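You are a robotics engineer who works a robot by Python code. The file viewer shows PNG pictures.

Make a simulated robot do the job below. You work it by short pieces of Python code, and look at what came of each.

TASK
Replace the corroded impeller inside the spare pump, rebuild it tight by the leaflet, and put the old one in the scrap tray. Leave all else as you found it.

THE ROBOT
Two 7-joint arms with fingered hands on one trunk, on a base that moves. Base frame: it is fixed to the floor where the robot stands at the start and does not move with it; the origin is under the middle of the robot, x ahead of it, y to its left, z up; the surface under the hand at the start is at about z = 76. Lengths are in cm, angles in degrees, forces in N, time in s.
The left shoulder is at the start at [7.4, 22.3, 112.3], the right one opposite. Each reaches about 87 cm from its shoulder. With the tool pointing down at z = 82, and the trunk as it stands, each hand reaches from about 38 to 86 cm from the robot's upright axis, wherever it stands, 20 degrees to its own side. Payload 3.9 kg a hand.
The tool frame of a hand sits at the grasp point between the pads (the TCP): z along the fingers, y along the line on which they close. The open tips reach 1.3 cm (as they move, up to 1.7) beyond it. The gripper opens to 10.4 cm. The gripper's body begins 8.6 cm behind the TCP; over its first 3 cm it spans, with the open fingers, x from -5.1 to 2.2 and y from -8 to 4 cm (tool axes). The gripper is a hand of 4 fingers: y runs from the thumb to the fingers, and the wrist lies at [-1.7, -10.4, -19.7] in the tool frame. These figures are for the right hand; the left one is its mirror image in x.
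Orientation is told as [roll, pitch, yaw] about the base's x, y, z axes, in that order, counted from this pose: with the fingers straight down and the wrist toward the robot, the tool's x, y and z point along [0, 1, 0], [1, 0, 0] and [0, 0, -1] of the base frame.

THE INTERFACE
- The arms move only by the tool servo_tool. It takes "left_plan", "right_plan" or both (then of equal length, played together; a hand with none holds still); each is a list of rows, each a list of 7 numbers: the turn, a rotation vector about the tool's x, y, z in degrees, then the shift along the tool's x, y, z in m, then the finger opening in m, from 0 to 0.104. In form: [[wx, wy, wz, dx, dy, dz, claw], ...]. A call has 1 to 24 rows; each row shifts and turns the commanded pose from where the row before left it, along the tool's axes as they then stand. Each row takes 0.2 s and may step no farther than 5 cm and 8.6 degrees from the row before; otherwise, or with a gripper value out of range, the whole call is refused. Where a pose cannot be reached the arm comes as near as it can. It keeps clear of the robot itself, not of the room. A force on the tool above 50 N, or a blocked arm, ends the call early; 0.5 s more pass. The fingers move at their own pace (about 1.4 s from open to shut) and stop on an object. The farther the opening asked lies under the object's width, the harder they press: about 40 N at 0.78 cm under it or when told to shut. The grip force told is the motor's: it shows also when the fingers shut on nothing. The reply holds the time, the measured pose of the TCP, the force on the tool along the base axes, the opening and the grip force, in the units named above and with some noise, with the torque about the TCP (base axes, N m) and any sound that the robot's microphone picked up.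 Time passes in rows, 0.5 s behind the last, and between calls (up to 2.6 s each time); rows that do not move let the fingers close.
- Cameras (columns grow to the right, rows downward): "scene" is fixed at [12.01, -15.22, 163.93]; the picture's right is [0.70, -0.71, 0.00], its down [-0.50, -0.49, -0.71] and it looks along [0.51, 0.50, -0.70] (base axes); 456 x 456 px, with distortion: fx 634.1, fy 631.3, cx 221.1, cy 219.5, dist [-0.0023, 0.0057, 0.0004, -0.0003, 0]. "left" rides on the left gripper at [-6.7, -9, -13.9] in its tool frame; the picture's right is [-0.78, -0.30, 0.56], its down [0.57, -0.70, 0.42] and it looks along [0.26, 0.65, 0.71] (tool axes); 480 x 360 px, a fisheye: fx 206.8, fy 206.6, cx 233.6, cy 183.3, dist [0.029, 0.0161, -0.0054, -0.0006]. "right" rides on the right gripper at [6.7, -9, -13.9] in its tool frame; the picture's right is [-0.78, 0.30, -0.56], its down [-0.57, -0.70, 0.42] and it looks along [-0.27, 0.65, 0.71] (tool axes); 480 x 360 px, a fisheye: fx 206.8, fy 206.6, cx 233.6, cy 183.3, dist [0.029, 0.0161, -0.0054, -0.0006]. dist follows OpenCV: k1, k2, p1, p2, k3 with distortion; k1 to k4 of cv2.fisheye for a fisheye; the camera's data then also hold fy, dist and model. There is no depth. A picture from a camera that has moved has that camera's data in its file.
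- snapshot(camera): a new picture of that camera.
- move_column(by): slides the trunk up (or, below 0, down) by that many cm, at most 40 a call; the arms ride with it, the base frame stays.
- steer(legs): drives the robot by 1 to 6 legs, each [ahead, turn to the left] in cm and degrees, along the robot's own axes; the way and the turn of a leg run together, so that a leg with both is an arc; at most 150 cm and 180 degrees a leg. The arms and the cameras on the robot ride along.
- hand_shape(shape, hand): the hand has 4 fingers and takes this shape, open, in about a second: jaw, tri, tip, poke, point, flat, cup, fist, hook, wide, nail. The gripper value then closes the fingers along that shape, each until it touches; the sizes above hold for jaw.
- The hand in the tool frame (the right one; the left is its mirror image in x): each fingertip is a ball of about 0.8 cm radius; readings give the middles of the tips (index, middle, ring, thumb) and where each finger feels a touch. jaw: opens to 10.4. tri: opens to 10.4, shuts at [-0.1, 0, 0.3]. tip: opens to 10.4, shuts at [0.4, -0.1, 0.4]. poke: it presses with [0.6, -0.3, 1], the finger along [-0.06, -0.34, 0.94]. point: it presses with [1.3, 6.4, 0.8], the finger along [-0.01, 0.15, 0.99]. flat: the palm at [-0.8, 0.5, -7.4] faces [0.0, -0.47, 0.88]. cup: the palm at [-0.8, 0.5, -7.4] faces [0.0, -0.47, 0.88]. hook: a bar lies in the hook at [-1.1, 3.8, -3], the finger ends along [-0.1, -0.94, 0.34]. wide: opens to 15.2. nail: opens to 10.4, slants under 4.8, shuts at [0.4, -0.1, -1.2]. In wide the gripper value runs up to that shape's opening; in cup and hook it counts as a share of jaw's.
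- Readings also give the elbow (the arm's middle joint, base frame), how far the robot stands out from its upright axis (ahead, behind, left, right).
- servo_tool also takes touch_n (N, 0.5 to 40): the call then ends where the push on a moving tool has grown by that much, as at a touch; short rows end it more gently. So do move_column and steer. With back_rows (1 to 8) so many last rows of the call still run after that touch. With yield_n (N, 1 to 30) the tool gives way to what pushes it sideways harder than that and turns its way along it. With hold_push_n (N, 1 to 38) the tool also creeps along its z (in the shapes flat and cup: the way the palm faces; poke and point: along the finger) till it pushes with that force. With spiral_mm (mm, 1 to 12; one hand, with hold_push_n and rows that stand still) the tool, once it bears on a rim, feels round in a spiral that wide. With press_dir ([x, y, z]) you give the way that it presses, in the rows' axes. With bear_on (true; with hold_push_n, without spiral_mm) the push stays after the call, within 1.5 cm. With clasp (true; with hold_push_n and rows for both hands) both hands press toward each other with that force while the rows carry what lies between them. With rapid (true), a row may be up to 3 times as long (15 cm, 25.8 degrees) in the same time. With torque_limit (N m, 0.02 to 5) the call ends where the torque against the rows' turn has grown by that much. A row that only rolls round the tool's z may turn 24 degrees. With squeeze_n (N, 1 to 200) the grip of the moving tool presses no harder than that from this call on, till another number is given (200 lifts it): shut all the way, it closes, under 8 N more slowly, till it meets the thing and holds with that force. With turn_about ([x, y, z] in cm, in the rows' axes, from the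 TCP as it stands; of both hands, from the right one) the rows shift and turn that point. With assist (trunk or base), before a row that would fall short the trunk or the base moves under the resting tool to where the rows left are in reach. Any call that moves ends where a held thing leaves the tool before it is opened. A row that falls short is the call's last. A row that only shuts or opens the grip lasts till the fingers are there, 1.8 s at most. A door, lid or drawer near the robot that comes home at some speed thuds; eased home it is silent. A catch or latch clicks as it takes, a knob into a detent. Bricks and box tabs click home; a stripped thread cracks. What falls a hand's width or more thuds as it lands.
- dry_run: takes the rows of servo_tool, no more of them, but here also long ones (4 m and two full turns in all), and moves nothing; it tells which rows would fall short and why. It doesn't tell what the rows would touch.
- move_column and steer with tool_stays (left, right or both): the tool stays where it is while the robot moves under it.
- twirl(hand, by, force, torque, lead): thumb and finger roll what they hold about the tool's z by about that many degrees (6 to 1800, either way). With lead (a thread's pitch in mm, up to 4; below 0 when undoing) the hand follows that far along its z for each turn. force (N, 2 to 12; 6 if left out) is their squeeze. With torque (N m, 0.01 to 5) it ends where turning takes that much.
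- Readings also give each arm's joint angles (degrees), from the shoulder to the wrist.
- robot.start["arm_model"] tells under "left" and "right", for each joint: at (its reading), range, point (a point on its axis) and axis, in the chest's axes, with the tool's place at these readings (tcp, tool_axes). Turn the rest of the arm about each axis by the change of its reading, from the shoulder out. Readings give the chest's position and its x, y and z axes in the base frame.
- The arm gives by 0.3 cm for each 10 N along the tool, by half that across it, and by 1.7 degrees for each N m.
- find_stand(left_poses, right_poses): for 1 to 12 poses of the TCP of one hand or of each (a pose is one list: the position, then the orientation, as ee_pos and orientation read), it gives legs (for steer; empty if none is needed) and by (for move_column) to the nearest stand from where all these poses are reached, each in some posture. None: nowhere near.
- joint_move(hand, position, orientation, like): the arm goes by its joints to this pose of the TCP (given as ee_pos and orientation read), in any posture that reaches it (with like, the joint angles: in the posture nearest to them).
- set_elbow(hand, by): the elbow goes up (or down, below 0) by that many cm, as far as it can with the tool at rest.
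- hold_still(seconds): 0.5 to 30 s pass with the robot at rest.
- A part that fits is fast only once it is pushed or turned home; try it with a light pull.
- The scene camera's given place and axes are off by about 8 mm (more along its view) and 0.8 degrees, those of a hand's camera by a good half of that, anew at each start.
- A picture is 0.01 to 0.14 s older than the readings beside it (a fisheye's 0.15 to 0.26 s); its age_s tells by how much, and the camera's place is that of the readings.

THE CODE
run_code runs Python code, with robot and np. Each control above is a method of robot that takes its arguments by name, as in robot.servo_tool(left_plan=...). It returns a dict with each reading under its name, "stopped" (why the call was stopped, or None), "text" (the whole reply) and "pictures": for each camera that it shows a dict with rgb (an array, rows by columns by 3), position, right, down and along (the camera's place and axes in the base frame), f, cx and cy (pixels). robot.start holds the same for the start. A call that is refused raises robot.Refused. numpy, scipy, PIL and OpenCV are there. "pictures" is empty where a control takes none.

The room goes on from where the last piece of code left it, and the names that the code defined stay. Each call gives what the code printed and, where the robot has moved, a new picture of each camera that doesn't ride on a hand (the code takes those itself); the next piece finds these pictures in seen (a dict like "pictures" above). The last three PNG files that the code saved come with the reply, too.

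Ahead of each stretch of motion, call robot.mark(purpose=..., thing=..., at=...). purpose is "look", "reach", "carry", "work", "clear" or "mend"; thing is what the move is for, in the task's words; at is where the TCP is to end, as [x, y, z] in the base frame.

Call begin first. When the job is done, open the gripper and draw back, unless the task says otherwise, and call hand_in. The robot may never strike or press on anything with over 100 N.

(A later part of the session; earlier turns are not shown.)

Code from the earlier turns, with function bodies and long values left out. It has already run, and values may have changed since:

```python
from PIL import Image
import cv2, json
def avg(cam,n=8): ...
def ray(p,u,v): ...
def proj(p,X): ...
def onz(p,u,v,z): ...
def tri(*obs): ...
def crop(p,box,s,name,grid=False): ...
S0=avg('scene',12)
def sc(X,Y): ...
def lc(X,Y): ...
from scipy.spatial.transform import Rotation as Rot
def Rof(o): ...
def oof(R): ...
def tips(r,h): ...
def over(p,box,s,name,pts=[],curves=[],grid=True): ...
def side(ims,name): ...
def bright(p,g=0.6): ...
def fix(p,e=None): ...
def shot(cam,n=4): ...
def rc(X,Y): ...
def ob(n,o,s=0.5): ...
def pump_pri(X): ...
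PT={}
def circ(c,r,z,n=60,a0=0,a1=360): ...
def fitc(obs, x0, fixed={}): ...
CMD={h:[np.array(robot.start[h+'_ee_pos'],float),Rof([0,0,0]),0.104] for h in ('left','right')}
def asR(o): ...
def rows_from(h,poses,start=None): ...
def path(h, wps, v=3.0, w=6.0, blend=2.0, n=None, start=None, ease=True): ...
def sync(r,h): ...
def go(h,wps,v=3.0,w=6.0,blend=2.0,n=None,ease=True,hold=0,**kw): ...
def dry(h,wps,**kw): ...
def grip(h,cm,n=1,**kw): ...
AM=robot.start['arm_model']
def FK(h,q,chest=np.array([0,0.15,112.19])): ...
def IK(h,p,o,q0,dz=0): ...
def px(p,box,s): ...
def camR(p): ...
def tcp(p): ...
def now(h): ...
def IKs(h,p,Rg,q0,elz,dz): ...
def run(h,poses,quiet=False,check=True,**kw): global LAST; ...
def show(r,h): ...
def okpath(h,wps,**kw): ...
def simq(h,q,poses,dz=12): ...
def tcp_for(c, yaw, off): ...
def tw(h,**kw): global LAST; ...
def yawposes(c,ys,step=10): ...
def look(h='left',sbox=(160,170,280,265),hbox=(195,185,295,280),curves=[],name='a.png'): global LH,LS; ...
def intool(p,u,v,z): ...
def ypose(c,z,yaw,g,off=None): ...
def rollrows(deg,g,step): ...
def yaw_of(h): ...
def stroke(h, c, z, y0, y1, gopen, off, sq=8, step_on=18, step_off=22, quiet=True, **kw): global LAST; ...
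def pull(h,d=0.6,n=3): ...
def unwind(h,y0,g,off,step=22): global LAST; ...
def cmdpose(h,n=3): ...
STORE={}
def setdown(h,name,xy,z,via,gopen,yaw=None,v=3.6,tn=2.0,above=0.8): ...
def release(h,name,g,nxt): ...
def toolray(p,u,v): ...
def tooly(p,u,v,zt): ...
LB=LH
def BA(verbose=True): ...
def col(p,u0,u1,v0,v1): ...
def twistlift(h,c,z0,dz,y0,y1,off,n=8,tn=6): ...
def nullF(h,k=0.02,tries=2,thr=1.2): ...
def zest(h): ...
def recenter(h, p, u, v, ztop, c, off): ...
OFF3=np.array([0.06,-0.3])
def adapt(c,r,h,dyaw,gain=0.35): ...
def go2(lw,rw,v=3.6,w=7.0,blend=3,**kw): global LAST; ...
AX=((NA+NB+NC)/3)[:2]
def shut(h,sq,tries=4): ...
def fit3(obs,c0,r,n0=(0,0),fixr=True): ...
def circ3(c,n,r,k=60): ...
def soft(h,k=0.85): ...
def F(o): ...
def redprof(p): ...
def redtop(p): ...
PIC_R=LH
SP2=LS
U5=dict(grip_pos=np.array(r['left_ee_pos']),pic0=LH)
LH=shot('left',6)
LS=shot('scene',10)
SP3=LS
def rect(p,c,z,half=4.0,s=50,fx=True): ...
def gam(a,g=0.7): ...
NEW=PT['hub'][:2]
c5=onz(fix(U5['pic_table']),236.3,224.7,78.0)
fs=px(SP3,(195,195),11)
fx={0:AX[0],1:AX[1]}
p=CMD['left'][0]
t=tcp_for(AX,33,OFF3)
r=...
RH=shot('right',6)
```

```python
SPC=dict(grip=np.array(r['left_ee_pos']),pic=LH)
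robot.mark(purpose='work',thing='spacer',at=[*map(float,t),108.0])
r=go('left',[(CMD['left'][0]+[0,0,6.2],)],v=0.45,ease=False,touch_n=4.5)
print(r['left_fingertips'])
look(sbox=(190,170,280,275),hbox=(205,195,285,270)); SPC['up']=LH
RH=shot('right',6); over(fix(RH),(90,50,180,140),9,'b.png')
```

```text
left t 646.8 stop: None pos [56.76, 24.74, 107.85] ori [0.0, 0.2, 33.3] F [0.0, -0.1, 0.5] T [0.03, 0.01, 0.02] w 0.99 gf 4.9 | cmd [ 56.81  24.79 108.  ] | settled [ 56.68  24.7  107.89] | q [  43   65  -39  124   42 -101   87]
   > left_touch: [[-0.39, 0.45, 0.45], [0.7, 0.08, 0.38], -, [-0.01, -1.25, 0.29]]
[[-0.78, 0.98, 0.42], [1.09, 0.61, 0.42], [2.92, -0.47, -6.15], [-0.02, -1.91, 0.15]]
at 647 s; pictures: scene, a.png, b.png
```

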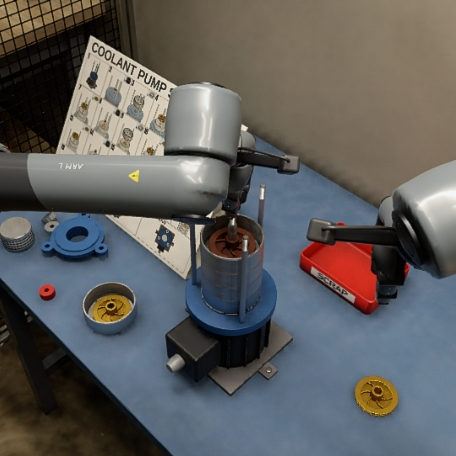

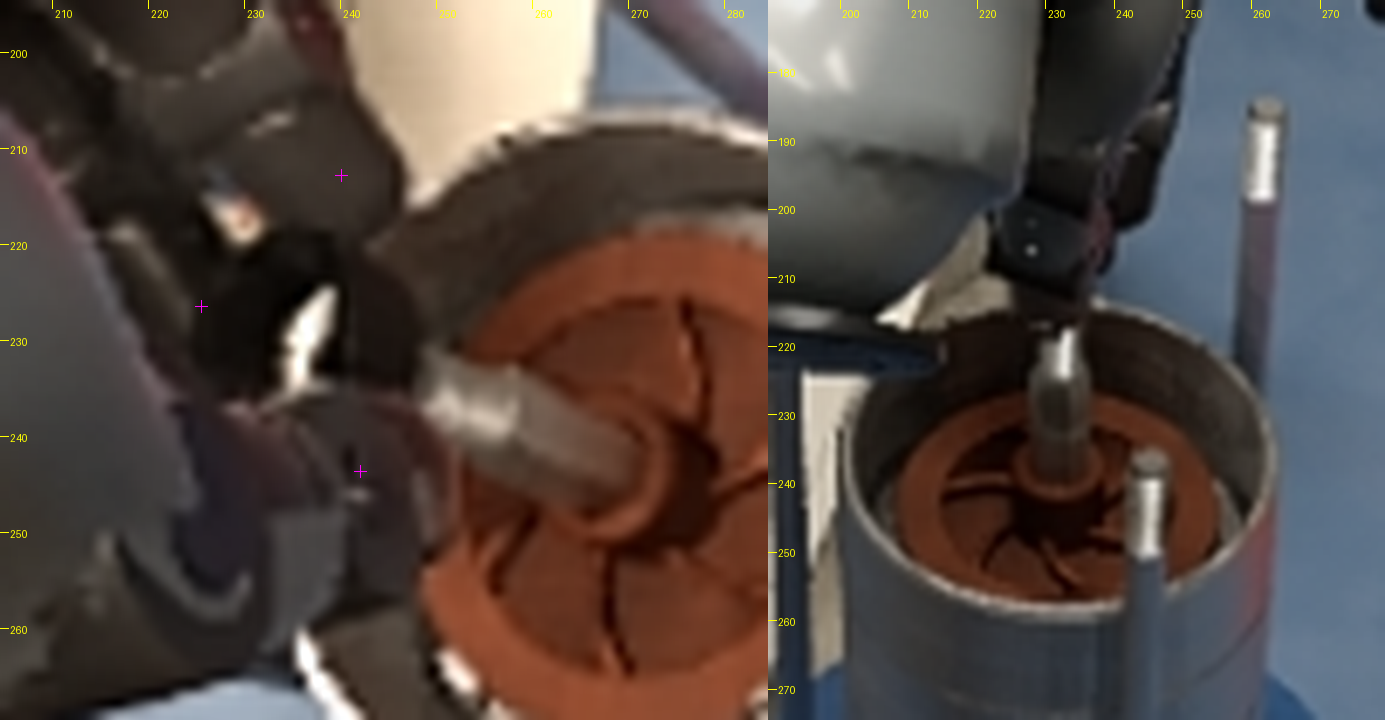

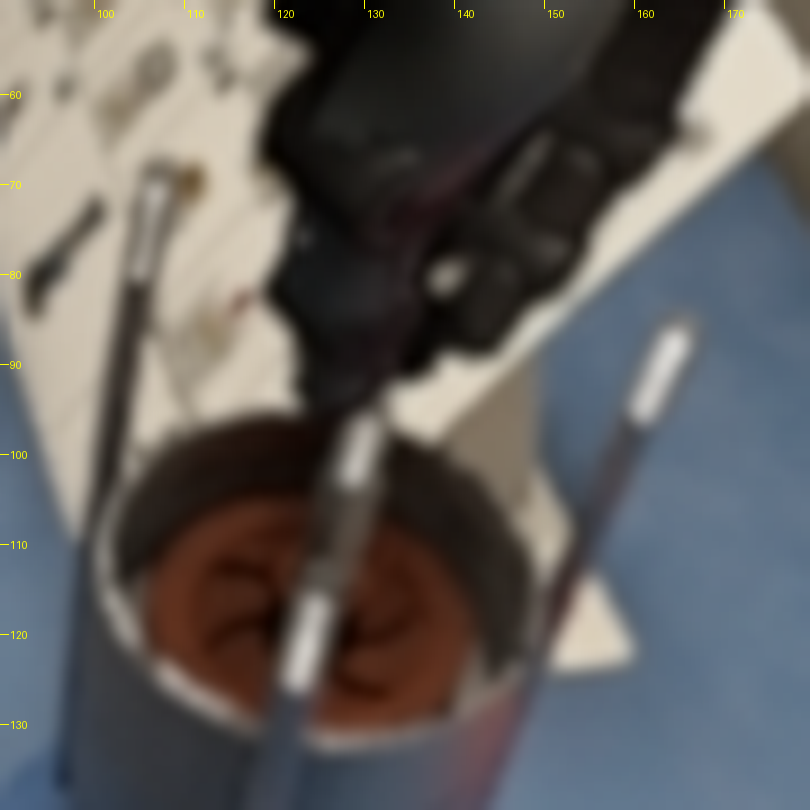

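```python
over(fix(LS),(290,215,420,325),8,'a.png')
def inrobot(ps,bx,by,hd):
    Rz=Rot.from_euler('z',-hd,degrees=True).as_matrix()
    return [(Rz@(p-np.array([bx,by,0])),Rz@R,g) for p,R,g in ps]
qr=np.array(r['right_joint angles']); print(qr,r['right_ee_pos'],r['left_joint angles'])
CMD['right'][0]=np.array(r['right_ee_pos']); CMD['right'][1]=now('right')[1]
rng=np.array(AM['right']['range'])
for a,hd,dz in [(12,0,0),(18,0,0),(12,10,0),(12,20,0),(15,20,12),(10,25,6),(18,10,6),(20,0,6)]:
    bx,by=a*np.cos(np.radians(hd/2)),a*np.sin(np.radians(hd/2))
    st=FK('right',qr,np.array([0,.15,112.19+dz])); Rz=Rot.from_euler('z',hd,degrees=True).as_matrix()
    start=[Rz@st[0]+[bx,by,0],Rz@st[1],0]
    out=[]; q=qr
    for nm,wps in [('pump',[([*AX,112],14),([*AX,101],14)]),('tray',[([*AX,111],14),([72,15,108],25),([82.7,17,79],30)]),('new',[([78,12,88],25),([64.7,1.3,77.5],14)]),('pump',[([64,5,111],14),([*AX,111],14),([*AX,101],14)])]:
        ps=path('right',wps,v=6,w=12,start=start,ease=False); start=list(ps[-1])
        qq=simq('right',q,inrobot(ps,bx,by,hd),dz); q=qq[-1]
        m=np.minimum(qq-rng[:,0],rng[:,1]-qq).min(0); out.append(f'{nm} j{m.argmin()+1}:{m.min():.0f}')
    print(a,hd,dz,out,np.round(q))
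print(robot.find_stand(right_poses=[[*map(float,AX),101,0,0,14],[*map(float,AX),111,0,0,14],[82.7,17,79,0,0,30],[64.7,1.3,77.5,0,0,14]])['text'])
```

```text
[  80.8   54.6  -57.7  101.2 -104.9   71.5 -144.8] [54.03, 0.83, 114.14] [43.2, 64.8, -38.9, 124.0, 42.2, -101.4, 86.8]
12 0 0 ['pump j6:23', 'tray j7:-23', 'new j4:-93', 'pump j4:-103'] [ 172.  -66.  -29.  -75.  -77.   70. -176.]
18 0 0 ['pump j6:19', 'tray j7:17', 'new j5:22', 'pump j6:20'] [ 106.   11.  -68.   87. -113.   90.  -96.]
12 10 0 ['pump j6:19', 'tray j7:10', 'new j7:22', 'pump j6:19'] [  99.   25.  -67.   91. -116.   90. -100.]
12 20 0 ['pump j6:15', 'tray j6:16', 'new j5:24', 'pump j6:14'] [  93.   40.  -66.  102. -116.   95.  -96.]
15 20 12 ['pump j6:18', 'tray j6:20', 'new j5:5', 'pump j5:12'] [  81.   34.  -72.  108. -130.   93.  -86.]
10 25 6 ['pump j6:17', 'tray j7:18', 'new j5:17', 'pump j6:16'] [  84.   45.  -66.  106. -123.   93.  -94.]
18 10 6 ['pump j6:17', 'tray j6:18', 'new j5:12', 'pump j6:16'] [  95.   22.  -71.  100. -121.   93.  -88.]
20 0 6 ['pump j6:20', 'tray j7:21', 'new j5:13', 'pump j6:20'] [ 101.    7.  -71.   90. -120.   89.  -91.]
legs: [[0.0, 33.7], [27.04, 0.0], [0.0, -33.7]]
by: -10.0
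at 647 s; pictures: scene, a.png
```

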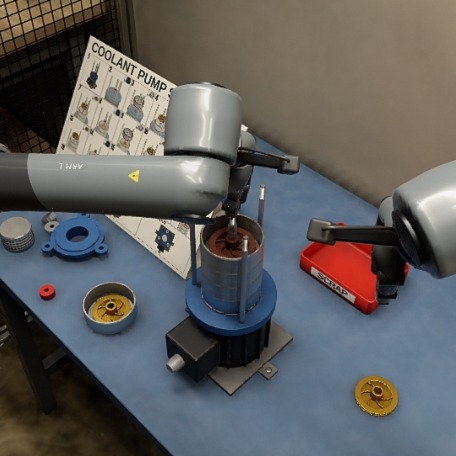

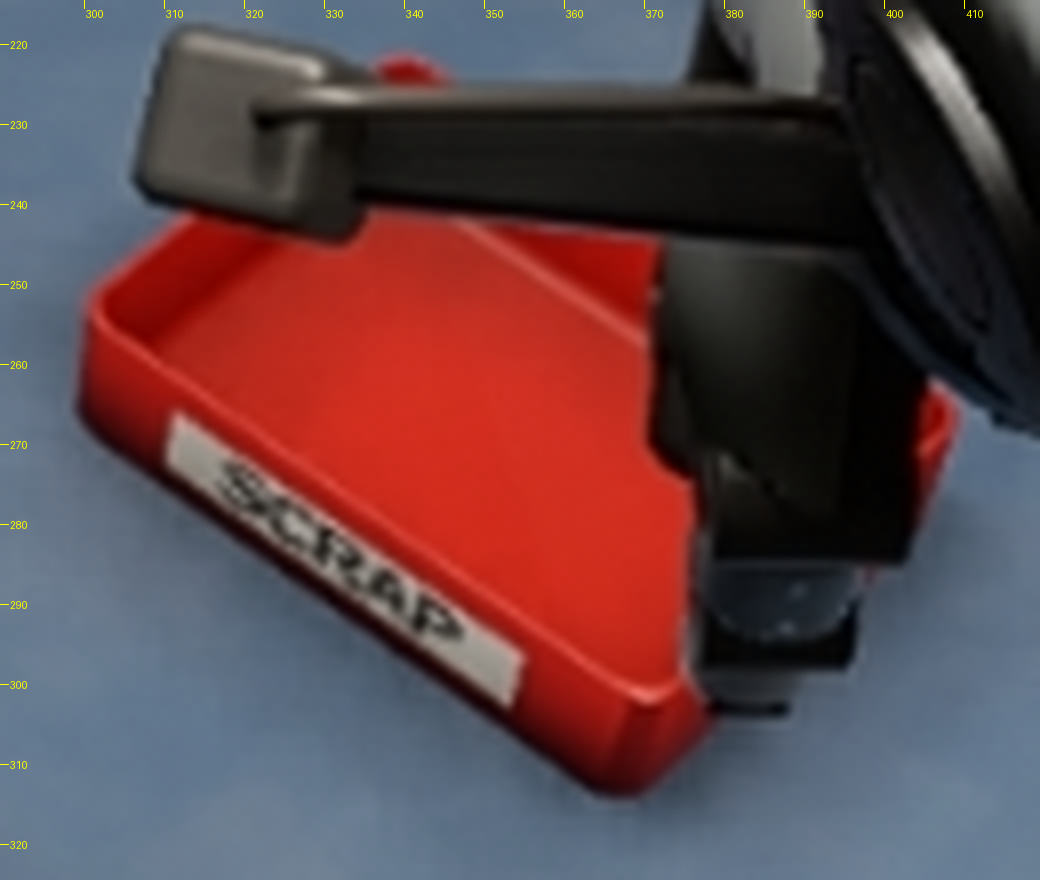

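```python
print('column front',[onz(fix(LB),u,v,25) for u,v in ((437.5,170),(458,213))])
ql=np.array(r['left_joint angles'])
for wp in [([39,44,117],-40),([39,42,115],-40),([41,42,114],-40)]:
    qq=simq('left',ql,path('left',[([56.8,24.8,111],),wp],v=4,w=8)); print(wp,np.round(qq.min(0)),np.round(qq.max(0)),np.round(qq[-1]))
fs=px(LS,(290,215),8)
for nm,o in [('NL',fs(92,305)),('NR',fs(648,697)),('FR',fs(953,412)),('FL',fs(405,58))]: print(nm,onz(*F(o),79.2))
print(onz(*F(fs(625,797)),75.9),onz(*F(fs(78,408)),75.9))
```

```text
column front [array([ -5.45, -11.64,  25.  ]), array([-5.47, 10.72, 25.  ])]
([39, 44, 117], -40) [ -10.   64.  -37.  122.   44. -103.  -18.] [ 45.  84.  50. 135. 101. -80.  86.] [  -9.   64.   50.  122.  101. -101.  -18.]
([39, 42, 115], -40) [ -12.   62.  -37.  124.   44. -103.  -17.] [ 45.  84.  48. 136. 100. -79.  86.] [-12.  62.  48. 127. 100. -98. -17.]
([41, 42, 114], -40) [ -12.   65.  -37.  124.   44. -103.  -18.] [ 45.  85.  44. 135.  98. -77.  86.] [-12.  65.  44. 124.  98. -94. -18.]
NL [77.59 26.79 79.2 ]
NR [77.15 11.35 79.2 ]
FR [88.53 11.09 79.2 ]
FL [88.96 26.47 79.2 ]
[77.06 11.19 75.9 ] [77.39 26.63 75.9 ]
at 647 s; pictures: none, as the robot has not moved
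```

```python
robot.mark(purpose='clear',thing='spacer (held aside)',at=[40,43,117])
soft('left'); CMD['left'][1]=Rof([0,0,33.3]); p=CMD['left'][0]
r=go('left',[(p+[0,0,3.5],),([40,43,117],-40)],v=3.2,w=7)
robot.mark(purpose='reach',thing='corroded impeller',at=[*map(float,AX),100.9])
r=robot.steer(legs=[[19,0]]); LAST=r; print(r['stopped'],r['robot x, y, heading'],r['chest position'],r['left_ee_pos'],r['right_ee_pos'],r['right_orientation'])
r=robot.move_column(by=-9); LAST=r; print(r['stopped'],r['robot x, y, heading'],r['chest position'],r['left_ee_pos'],r['right_ee_pos'],r['left_touch'])
for h in ('left','right'): sync(r,h); soft(h,1.0)
LH=shot('left',6); RH=shot('right',6); LS=shot('scene')
cv4=[circ(AX,4.4,101.2),circ(AX,.9,100.9,24)]; pp=[PT[n] for n in ('sh','rA','rB','pNR','pNL','bNR','bNL','tL','tR','fA','fB','lBR','hub')]
over(fix(LH),(220,40,440,260),5,'a.png',pts=pp,curves=cv4)
over(fix(RH),(0,60,200,330),4,'b.png',pts=pp,curves=cv4)
```

```text
left t 650.6 stop: None pos [40.19, 43.16, 116.86] ori [-0.1, 0.2, -40.3] F [-0.1, -0.2, -0.5] T [-0.02, 0.02, 0.0] w 0.77 gf 5.0 | cmd [ 40.  43. 117.] | settled [ 40.27  43.2  116.98] | q [-10  66  47 122 102 -98 -18]
   > left_touch: [[-0.39, 0.46, 0.37], [0.63, 0.13, 0.41], -, [0.06, -1.27, 0.3]]
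None [19.26, 0.15, 0.1] [19.33, -0.04, 124.63] [59.66, 42.91, 117.01] [73.24, 0.54, 114.11] [-0.1, 0.1, 29.7]
None [19.25, 0.15, 0.1] [19.34, -0.07, 115.61] [59.71, 42.82, 108.01] [73.33, 0.5, 105.33] [[-0.27, 0.53, 0.35], [0.71, 0.19, 0.39], None, [-0.01, -1.34, 0.23]]
at 654 s; pictures: scene, a.png, b.png
```

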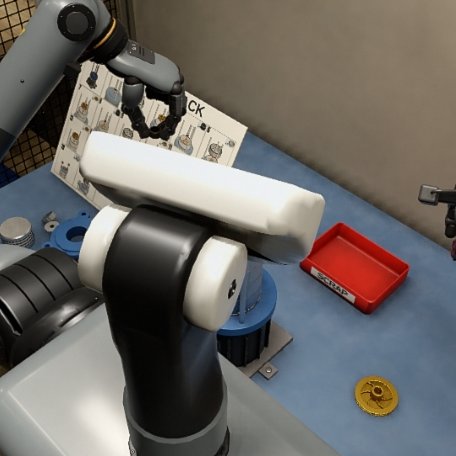

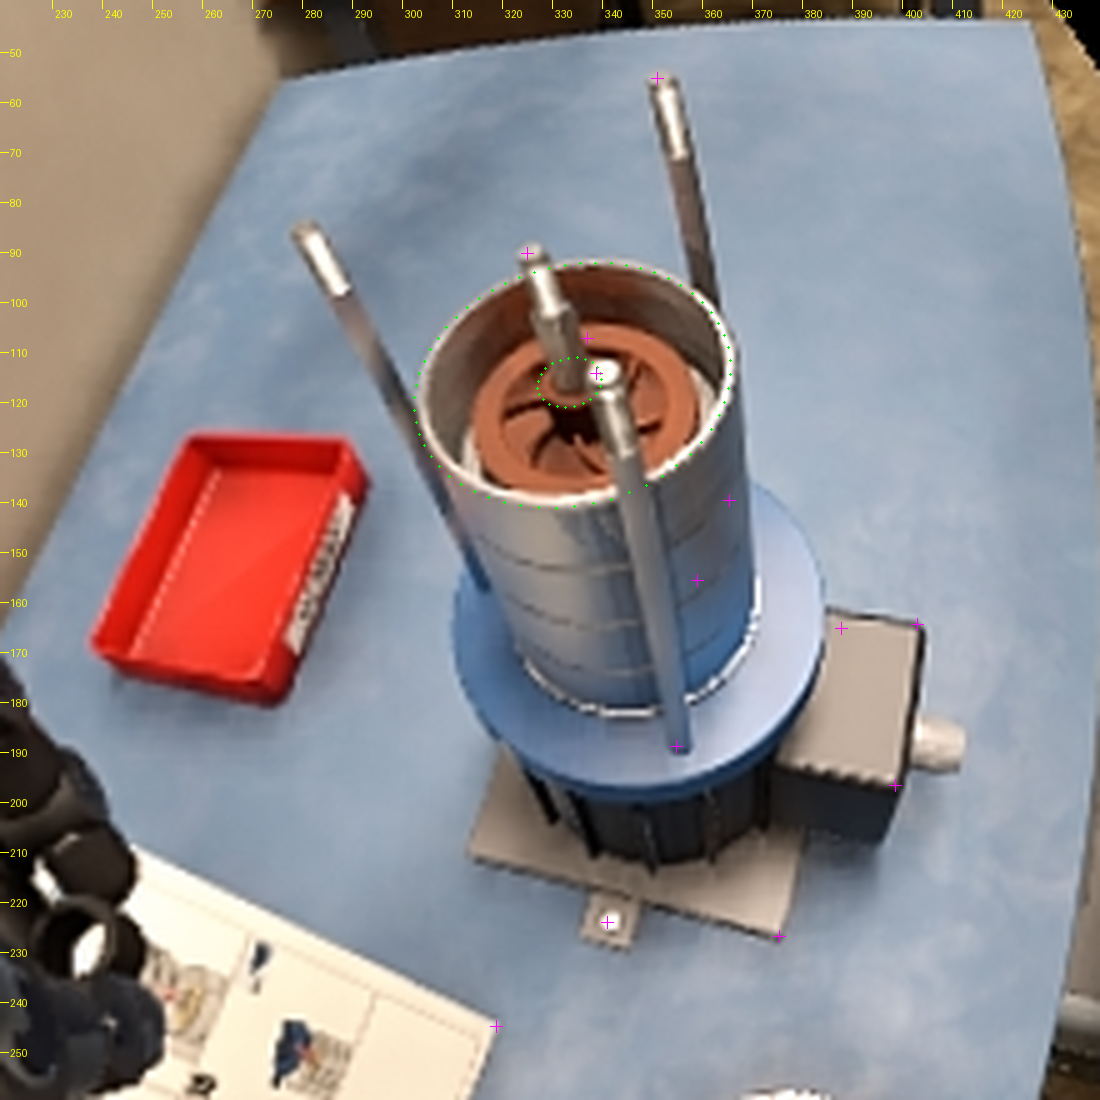

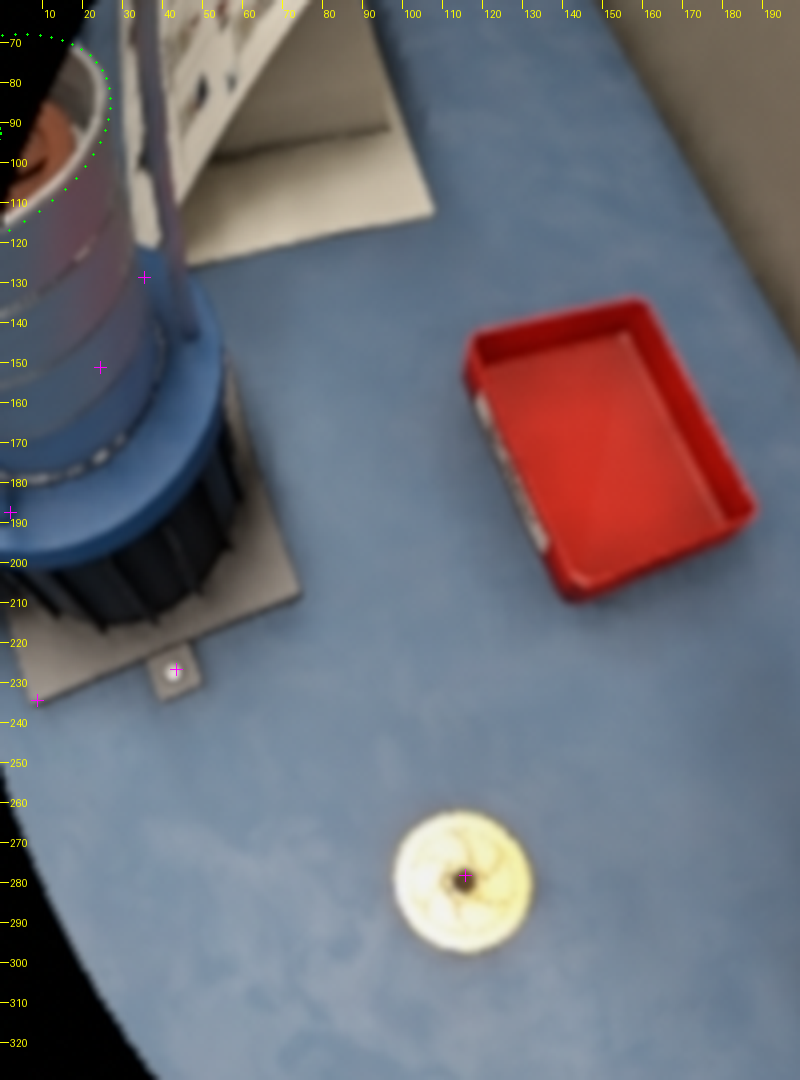

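```python
LOBS=LH; RNEW0=RH
OFFT=np.array([0.4,-0.2])
t=tcp_for(AX,14,OFFT)
r=robot.hand_shape(shape='tip',hand='right'); LAST=r; CMD['right'][2]=0.104
r=go('right',[([70,6,110],25,4),([*t,111.5],14,2.5),([*t,106.4],14,2.5)],v=3.2,blend=2.2,hold=1); print(r['right_fingertips'],r['right_elbow'])
def look2(curves=[],rbox=(160,170,290,300),lbox=(275,45,385,160),name='a.png',n=5):
    global RH,LH
    RH=shot('right',n); LH=shot('left',n)
    side([over(fix(RH),rbox,720/(rbox[3]-rbox[1]),None,pts=tips(LAST,'right'),curves=curves),over(fix(LH),lbox,720/(lbox[3]-lbox[1]),None,pts=tips(LAST,'right'),curves=curves)],name)
look2(cv4)
```

```text
right t 658.4 stop: None pos [56.83, 24.2, 106.09] ori [-0.3, 0.1, 14.3] F [0.5, -0.1, -0.6] T [-0.03, 0.0, 0.02] w 2.32 gf 0.0 | cmd [ 56.82  24.34 106.4 ] | settled [ 56.78  24.26 106.26] | q [ 107   11  -65   88 -113   92  -97]
[[0.82, 1.89, 0.44], [-1.08, -0.26, -4.58], [-2.99, -0.7, -5.41], [0.02, -2.02, 0.26]] [54.92, -13.4, 125.55]
at 658 s; pictures: scene, a.png
```

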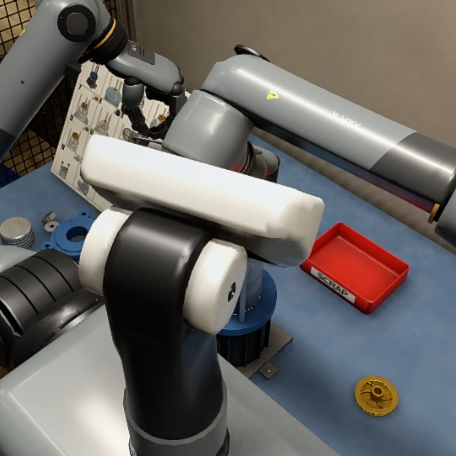

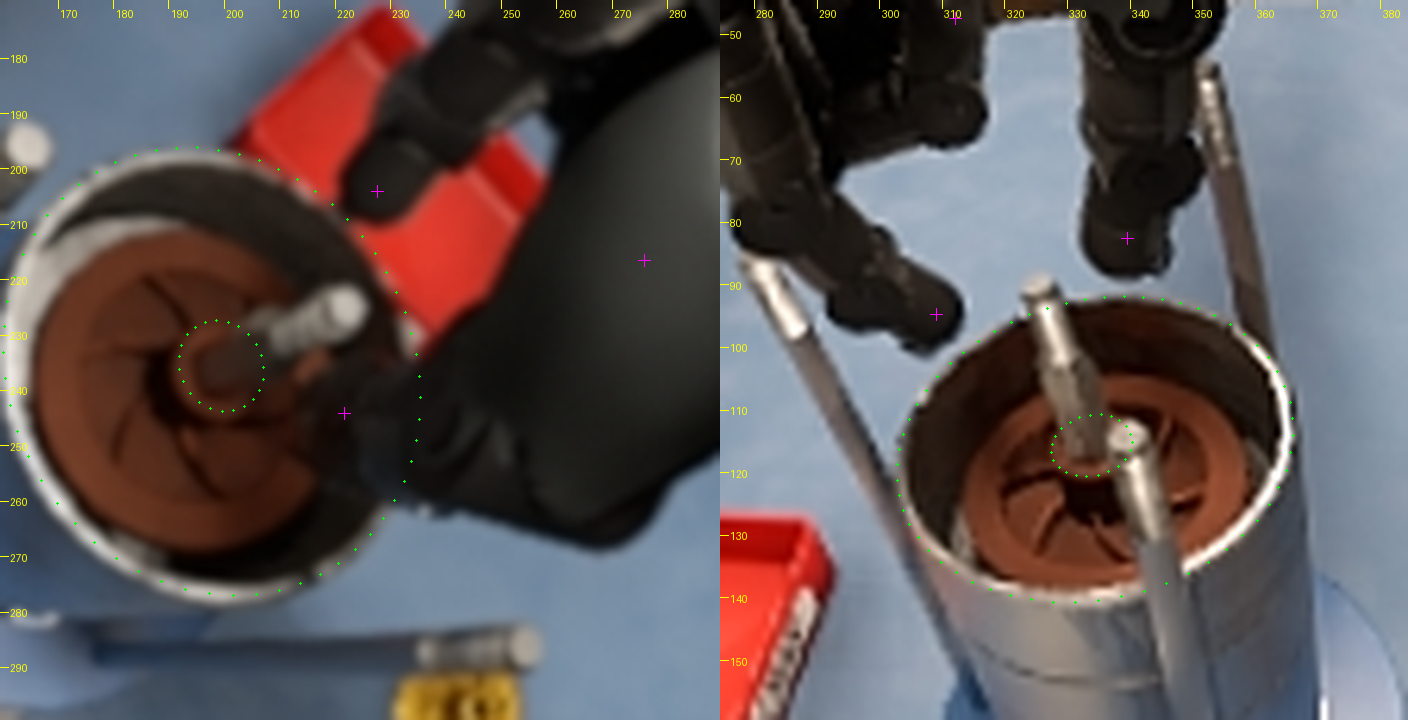

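```python
soft('right'); CMD['right'][1]=Rof([-0.2,0.1,14.2])
OFFT=np.array([0.42,-0.15])
recenter('right',RH,221.4,225.1,105.59,AX,OFFT)
t=tcp_for(AX,14,OFFT)
r=go('right',[([*t,105.2],14),([*t,101.6],14)],v=0.8,blend=0.3,touch_n=3)
if not r['stopped']: r=go('right',[([*t,100.0],14)],v=0.2,ease=False,touch_n=2.5)
print(r['right_fingertips'])
look2(cv4)
```

```text
in tool [ 0.55 -0.35  0.59] tcp by sight [57.   24.23] cmd [ 56.81  24.25 106.21] read [56.83, 24.2, 106.09]
right t 660.8 stop: None pos [56.55, 24.35, 101.29] ori [0.0, -0.2, 13.7] F [0.3, -0.2, -0.4] T [-0.02, 0.0, 0.0] w 2.33 gf 0.2 | cmd [ 56.77  24.3  101.6 ] | settled [ 56.65  24.65 101.35] | q [ 104    9  -70   89 -116   89  -93]
right t 662.1 stop: stopped in row 4 (right hand): the force on the tool changed by as much as was asked; the commanded pose now lies on the row's line, as far along as the tool got pos [56.55, 24.4, 101.19] ori [0.0, -0.2, 13.7] F [-0.8, -0.3, 1.2] T [-0.03, 0.0, 0.02] w 2.36 gf 0.1 | cmd [ 56.55  24.4  101.19] | settled [ 56.53  24.57 101.23] | q [ 104    9  -70   89 -116   89  -92]
   > right_touch: [-, -, -, [0.38, -2.43, 1.27]]
   > stopped in row 4 (right hand): the force on the tool changed by as much as was asked; the commanded pose now lies on the row's line, as far along as the tool got
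[[0.82, 1.89, 0.44], [-1.08, -0.26, -4.58], [-2.99, -0.7, -5.41], [0.02, -2.02, 0.26]]
at 662 s; pictures: scene, a.png
```

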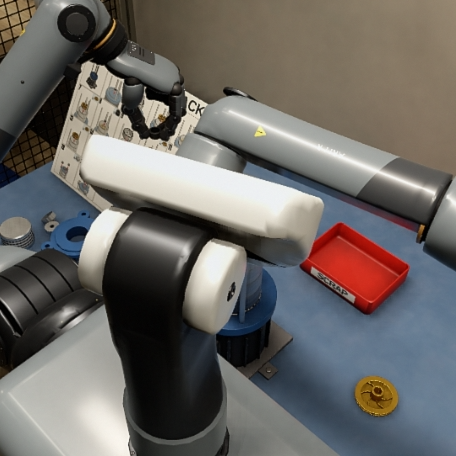

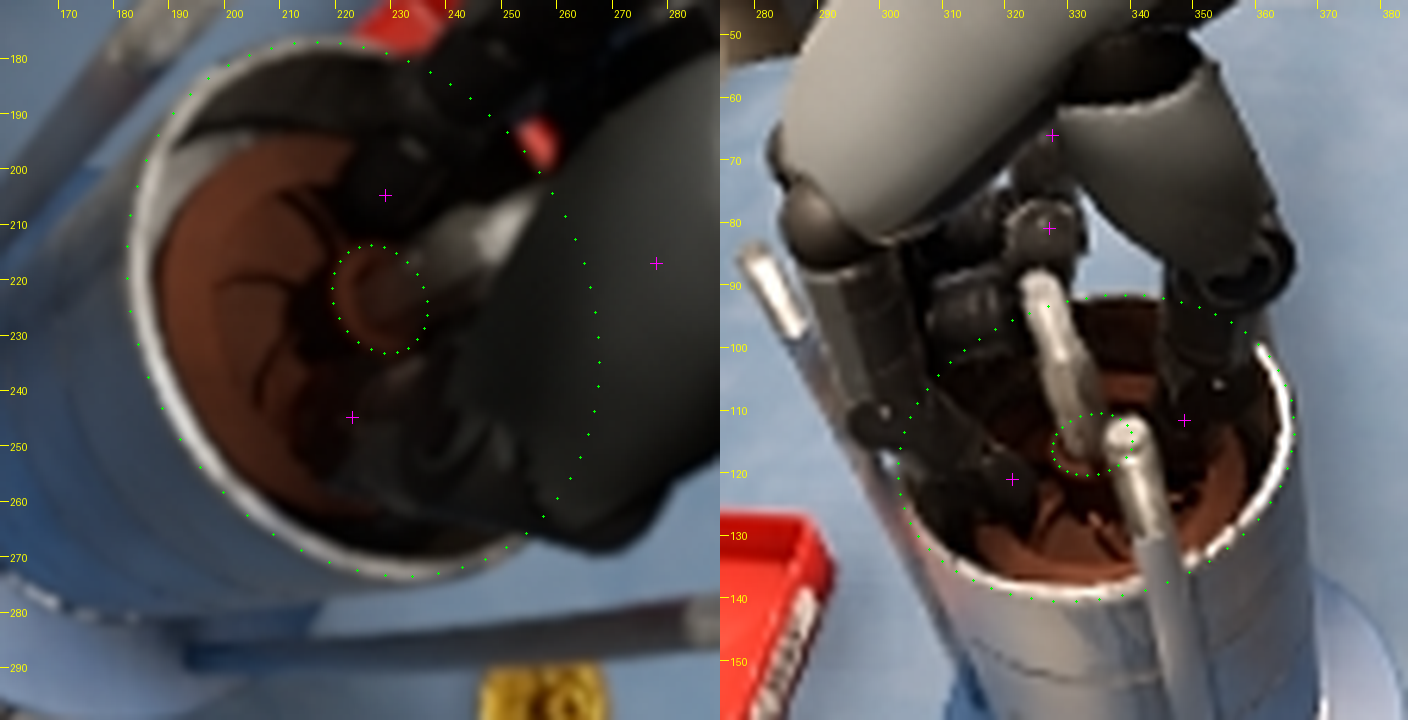

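```python
CMD['right'][1]=Rof([0,0,14]); CMD['right'][0]=np.array([56.54,24.45,101.2])
r=go('right',[([56.6,24.38,101.25],14,1.75)],n=1,ease=False,hold=1); print(r['right_fingertips'])
r=go('right',[([56.6,24.38,100.3],14)],v=0.12,ease=False,touch_n=3.5); print(r['right_fingertips'])
look2(cv4)
```

```text
right t 662.9 stop: None pos [56.52, 24.51, 101.15] ori [0.0, -0.2, 13.8] F [-2.1, 0.9, -0.6] T [0.01, -0.03, 0.01] w 1.88 gf 8.9 | cmd [ 56.6   24.38 101.25] | settled [ 56.47  24.41 101.21] | q [ 104    9  -70   89 -116   89  -92]
   > right_touch: [[0.61, 0.69, 0.3], -, -, [0.1, -0.94, 0.21]]
[[0.73, 1.28, 0.29], [-1.2, -0.29, -4.98], [-3.02, -0.69, -5.75], [0.03, -1.48, 0.23]]
right t 664.3 stop: stopped in row 5 (right hand): the force on the tool changed by as much as was asked; the commanded pose now lies on the row's line, as far along as the tool got pos [56.59, 24.39, 100.94] ori [0.1, -0.3, 13.7] F [-1.6, 0.1, 0.5] T [-0.01, 0.03, 0.0] w 1.74 gf 3.2 | cmd [ 56.59  24.39 100.94] | settled [ 56.46  24.44 101.23] | q [ 104    9  -70   89 -116   89  -92]
   > right_touch: [[0.61, 0.66, 0.41], -, -, [0.3, -1.08, 0.37]]
   > stopped in row 5 (right hand): the force on the tool changed by as much as was asked; the commanded pose now lies on the row's line, as far along as the tool got
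[[0.82, 1.36, 0.36], [-1.03, -0.24, -5.34], [-2.97, -0.62, -5.98], [-0.03, -1.61, 0.24]]
at 664 s; pictures: scene, a.png
```

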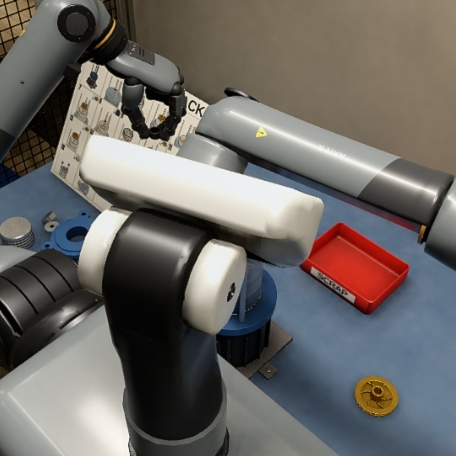

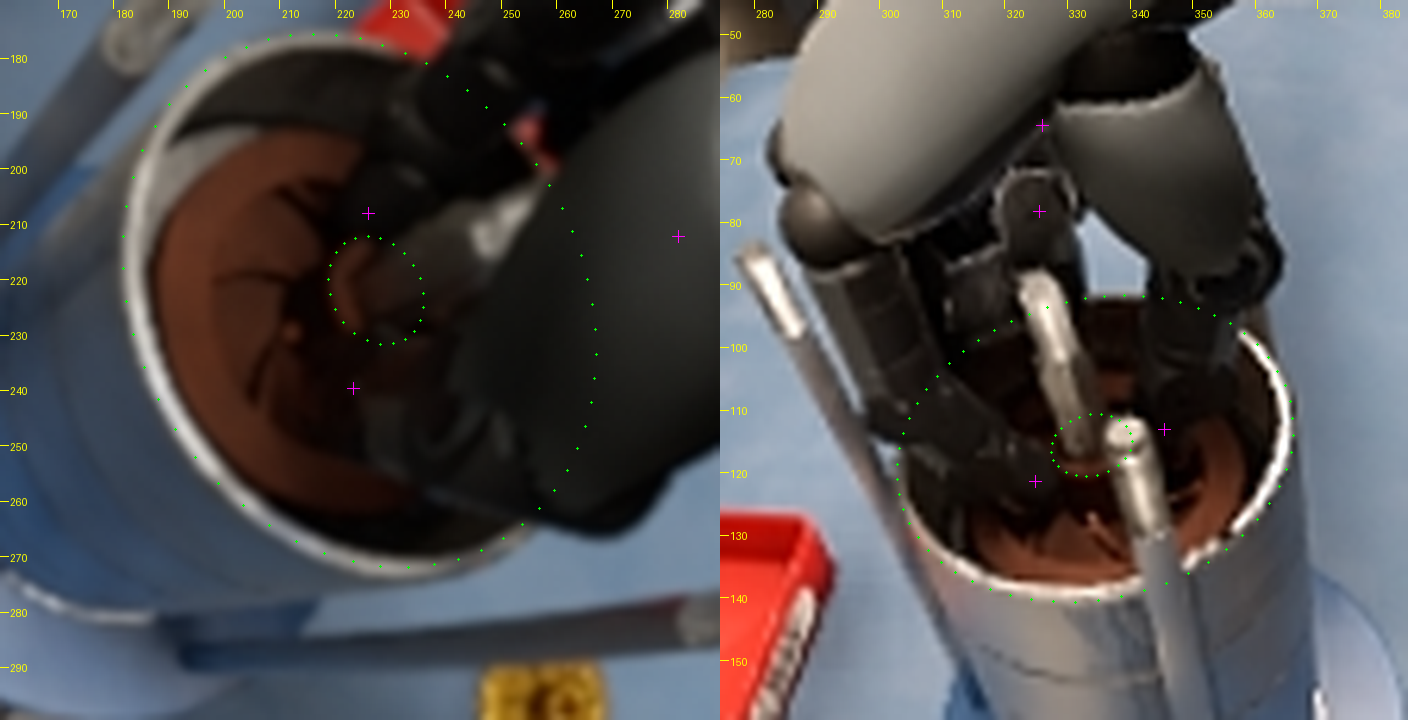

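```python
CMD['right'][1]=Rof([0,0,14]); CMD['right'][0]=np.array([56.55,24.42,101.08])
r=grip('right',2.12,n=1); print(r['right_fingertips'])
r=go('right',[([56.52,24.42,100.2],14)],v=0.12,ease=False,touch_n=3); print(r['right_fingertips'])
look2(cv4)
```

```text
right t 665.0 stop: None pos [56.63, 24.4, 100.94] ori [0.1, -0.3, 13.7] F [-0.4, -0.3, 0.0] T [-0.04, -0.02, 0.0] w 1.96 gf 0.0 | cmd [ 56.55  24.42 101.08] | settled [ 56.5   24.45 101.23] | q [ 104    9  -70   89 -116   89  -92]
   > right_mean force: [-0.71, 0.24, 1.5]
   > right_touch: [-, -, -, [0.31, -1.73, 0.92]]
[[0.76, 1.48, 0.37], [-1.03, -0.24, -5.34], [-2.97, -0.62, -5.98], [0.01, -1.84, 0.25]]
right t 666.2 stop: stopped in row 3 (right hand): the force on the tool changed by as much as was asked; the commanded pose now lies on the row's line, as far along as the tool got pos [56.63, 24.43, 100.92] ori [0.1, -0.2, 13.7] F [-0.1, 0.2, 2.3] T [-0.02, 0.0, 0.02] w 2.06 gf 0.1 | cmd [ 56.63  24.43 100.92] | settled [ 56.5   24.47 101.21] | q [ 104    9  -70   89 -116   89  -92]
   > right_touch: [-, -, -, [0.38, -1.85, 1.09]]
   > stopped in row 3 (right hand): the force on the tool changed by as much as was asked; the commanded pose now lies on the row's line, as far along as the tool got
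[[0.76, 1.48, 0.37], [-1.03, -0.24, -5.34], [-2.97, -0.62, -5.98], [0.07, -1.8, 0.22]]
at 666 s; pictures: scene, a.png
```

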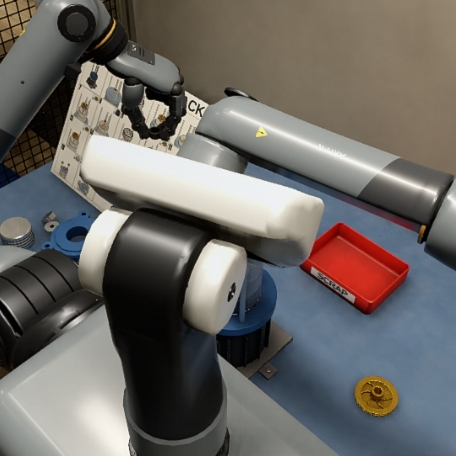

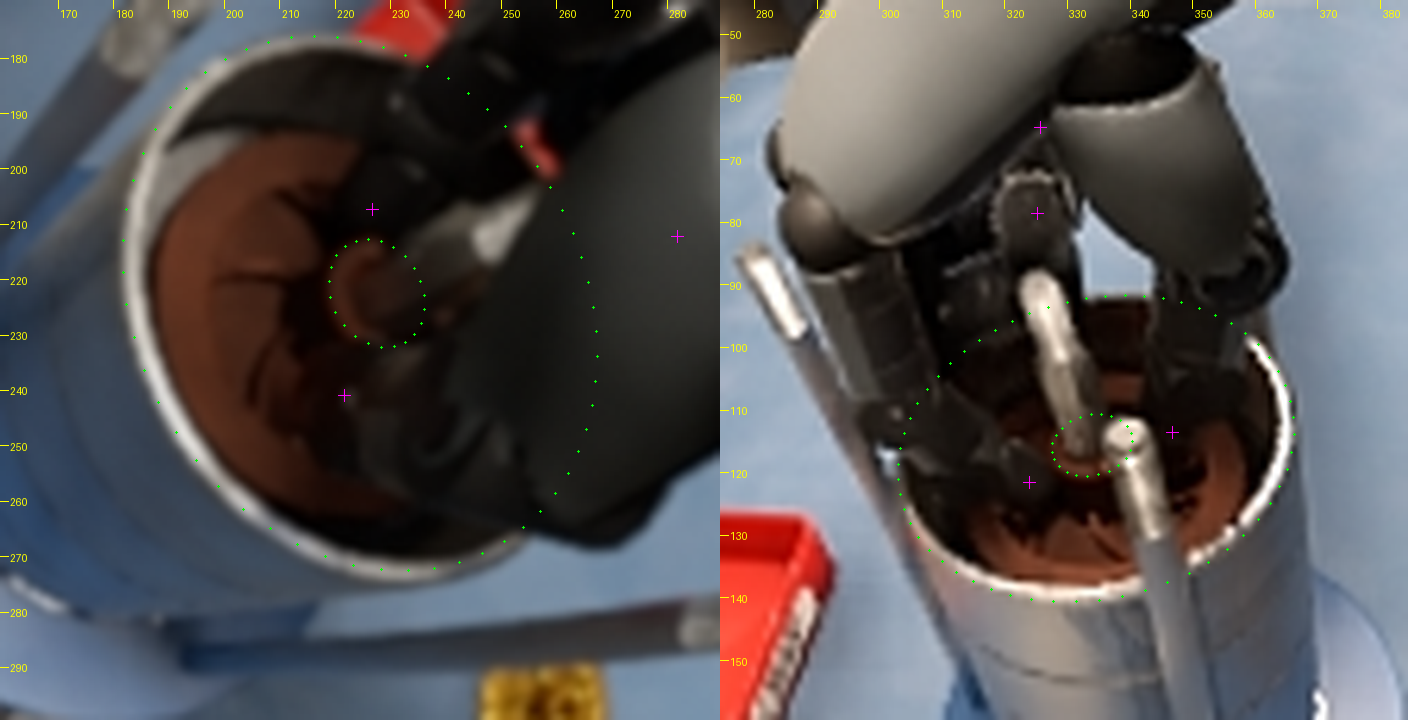

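```python
CMD['right'][1]=Rof([0,0,14])
r=shut('right',8)
RA=shot('right',6)
robot.mark(purpose='work',thing='corroded impeller',at=[56.55,24.43,103.2])
r=go('right',[(CMD['right'][0]+[0,0,2.2],)],v=0.25,ease=False,touch_n=7,hold=3); print(r['right_fingertips'])
RB=shot('right',6); LB_=shot('left',6)
side([over(fix(RA),(180,175,270,275),6,None),over(fix(RB),(180,175,270,275),6,None),over(fix(LB_),(290,60,370,150),6.6,None)],'a.png')
```

```text
right t 667.1 stop: None pos [56.71, 24.43, 101.05] ori [0.1, -0.2, 13.7] F [-0.7, 0.6, 1.0] T [0.01, 0.01, 0.02] w 1.42 gf 8.1 | cmd [ 56.63  24.43 100.92] | settled [ 56.57  24.5  101.18] | q [ 104    9  -70   89 -116   89  -92]
   > right_mean force: [-0.3, -0.27, 1.39]
   > right_touch: [[0.68, 0.66, 0.4], -, -, [0.22, -1.17, 0.54]]
   tips [[0.74, 1.14, 0.39], [-1.05, -0.26, -4.82], [-3.06, -0.67, -5.54], [-0.05, -1.53, 0.28]]
right t 669.6 stop: None pos [56.65, 24.42, 103.35] ori [0.1, -0.3, 13.7] F [-1.0, 0.4, -1.2] T [-0.02, 0.0, 0.01] w 1.23 gf 7.9 | cmd [ 56.63  24.43 103.12] | settled [ 56.59  24.44 103.37] | q [ 106   10  -68   89 -114   90  -94]
   > right_mean force: [-2.07, 0.44, -1.38]
   > right_touch: [[0.62, 0.66, 0.4], -, -, [0.14, -0.98, 0.31]]
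[[0.74, 1.14, 0.39], [-1.14, -0.17, -5.66], [-2.9, -0.48, -6.38], [-0.05, -1.53, 0.28]]
at 670 s; pictures: scene, a.png
```

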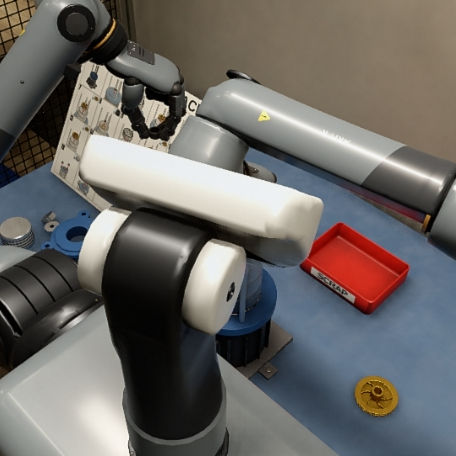

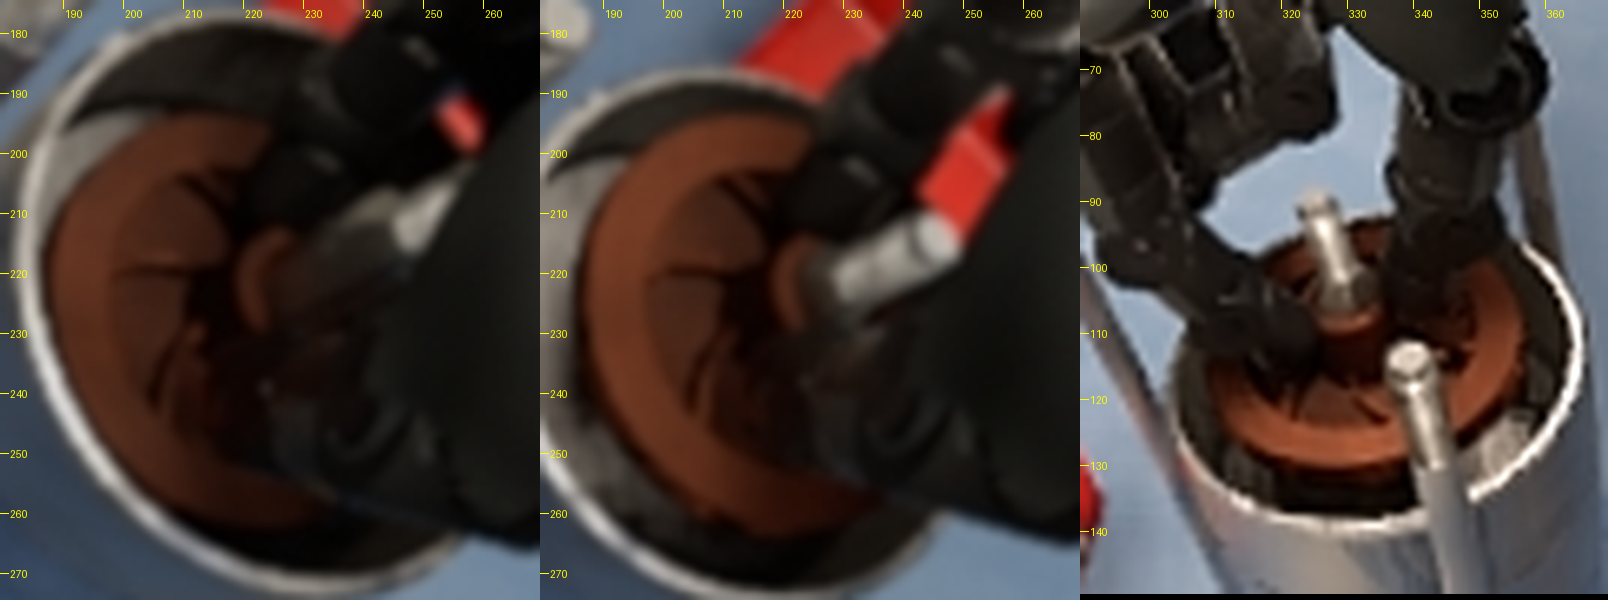

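```python
import inspect
look2(rbox=(120,120,330,330),lbox=(250,20,410,180))
print(LAST['text'])
```

```text
time: 669.6
left_ee_pos: [59.49, 42.87, 108.03]
left_orientation: [-0.1, 0.2, -40.6]
left_wrist_force: [-0.9, 0.4, -0.2]
left_mean force: [0.26, 0.21, 0.09]
left_wrist_torque: [0.0, 0.03, 0.04]
left_grip_width: 0.77
left_gripper_force: 5.4
left_shape: tri
left_fingertips: [[-0.82, 0.87, 0.44], [1.11, 0.57, 0.47], [3.05, -0.55, -6.36], [-0.02, -1.87, 0.26]]
left_touch: [[-0.35, 0.59, 0.35], [0.71, 0.19, 0.42], -, [0.01, -1.32, 0.26]]
left_joint angles: [-9.5, 66.4, 47.1, 121.8, 101.5, -98.3, -17.8]
left_elbow: [25.24, 49.67, 105.93]
right_ee_pos: [56.65, 24.42, 103.35]
right_orientation: [0.1, -0.3, 13.7]
right_wrist_force: [-1.0, 0.4, -1.2]
right_mean force: [-2.07, 0.44, -1.38]
right_wrist_torque: [-0.02, 0.0, 0.01]
right_grip_width: 1.23
right_gripper_force: 7.9
right_shape: tip
right_fingertips: [[0.74, 1.14, 0.39], [-1.14, -0.17, -5.66], [-2.9, -0.48, -6.38], [-0.05, -1.53, 0.28]]
right_touch: [[0.62, 0.66, 0.4], -, -, [0.14, -0.98, 0.31]]
right_joint angles: [106.0, 9.9, -68.3, 88.6, -114.3, 90.1, -93.8]
right_elbow: [54.94, -13.23, 124.2]
right joints allow a turn about the tool's z of: [40.0, -60.0]
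trunk travel left (down, up): [-60.7, 33.3]
robot x, y, heading: [19.25, 0.15, 0.1]
stands out: [46.0, 23.5, 56.3, 29.3]
chest position: [19.3, -0.02, 115.38]
chest axes: [[1.0, -0.0037, 0.0001], [0.0037, 1.0, -0.0004], [-0.0001, 0.0004, 1.0]]
at 670 s; pictures: a.png
```

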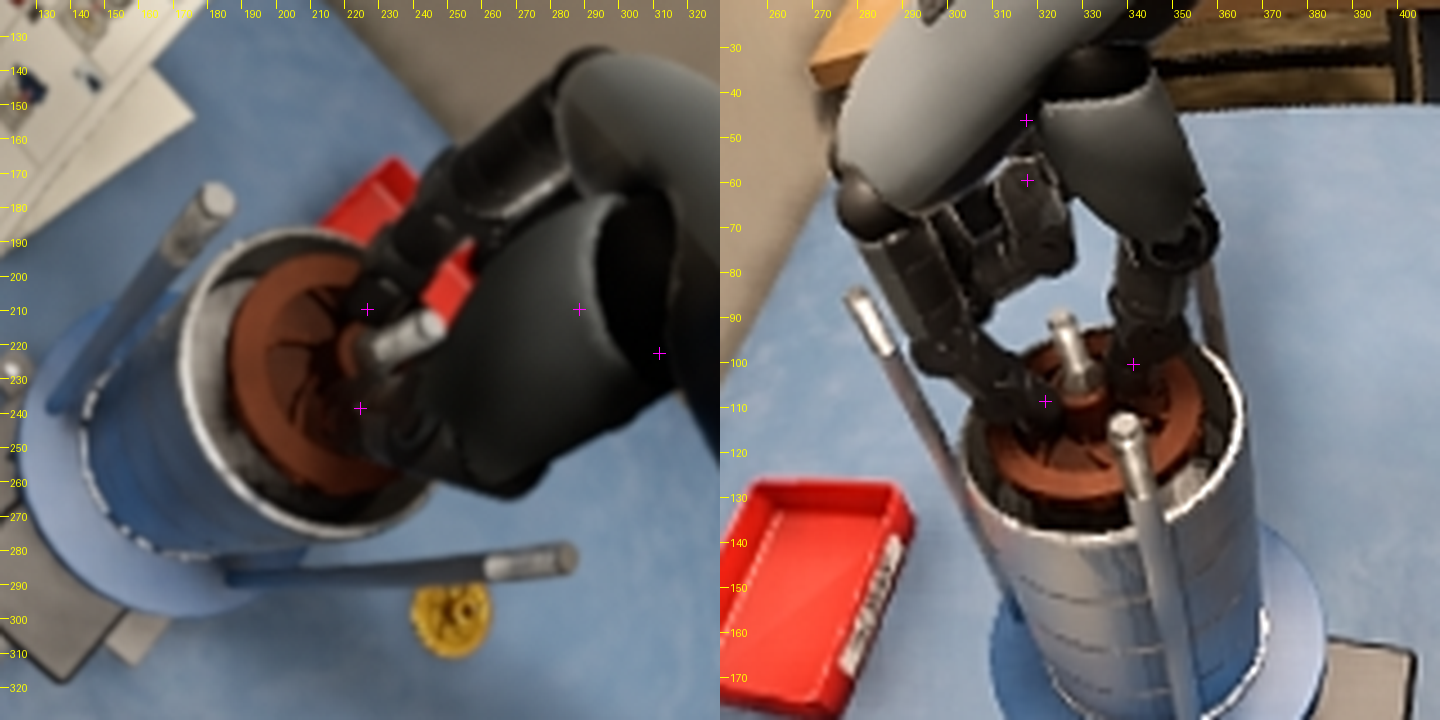

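```python
robot.mark(purpose='carry',thing='corroded impeller',at=[56.55,24.45,110.0])
r=go('right',[([56.55,24.45,103.7],),([56.55,24.45,110.0],)],v=0.6,blend=0.3)
look2(rbox=(120,120,330,330),lbox=(250,0,410,160))
print(r['right_touch'],r['right_fingertips'])
```

```text
right t 672.6 stop: None pos [56.59, 24.33, 110.28] ori [0.1, -0.3, 13.7] F [0.2, 0.0, -1.1] T [0.01, 0.01, -0.01] w 1.19 gf 8.1 | cmd [ 56.55  24.45 110.  ] | settled [ 56.55  24.49 110.35] | q [ 112   12  -63   85 -109   93  -98]
   > right_touch: [[0.6, 0.69, 0.45], -, -, [0.15, -0.97, 0.28]]
[[0.6, 0.69, 0.45], None, None, [0.15, -0.97, 0.28]] [[0.74, 1.14, 0.39], [-1.14, -0.17, -5.66], [-2.9, -0.48, -6.38], [-0.05, -1.53, 0.28]]
at 673 s; pictures: scene, a.png
```

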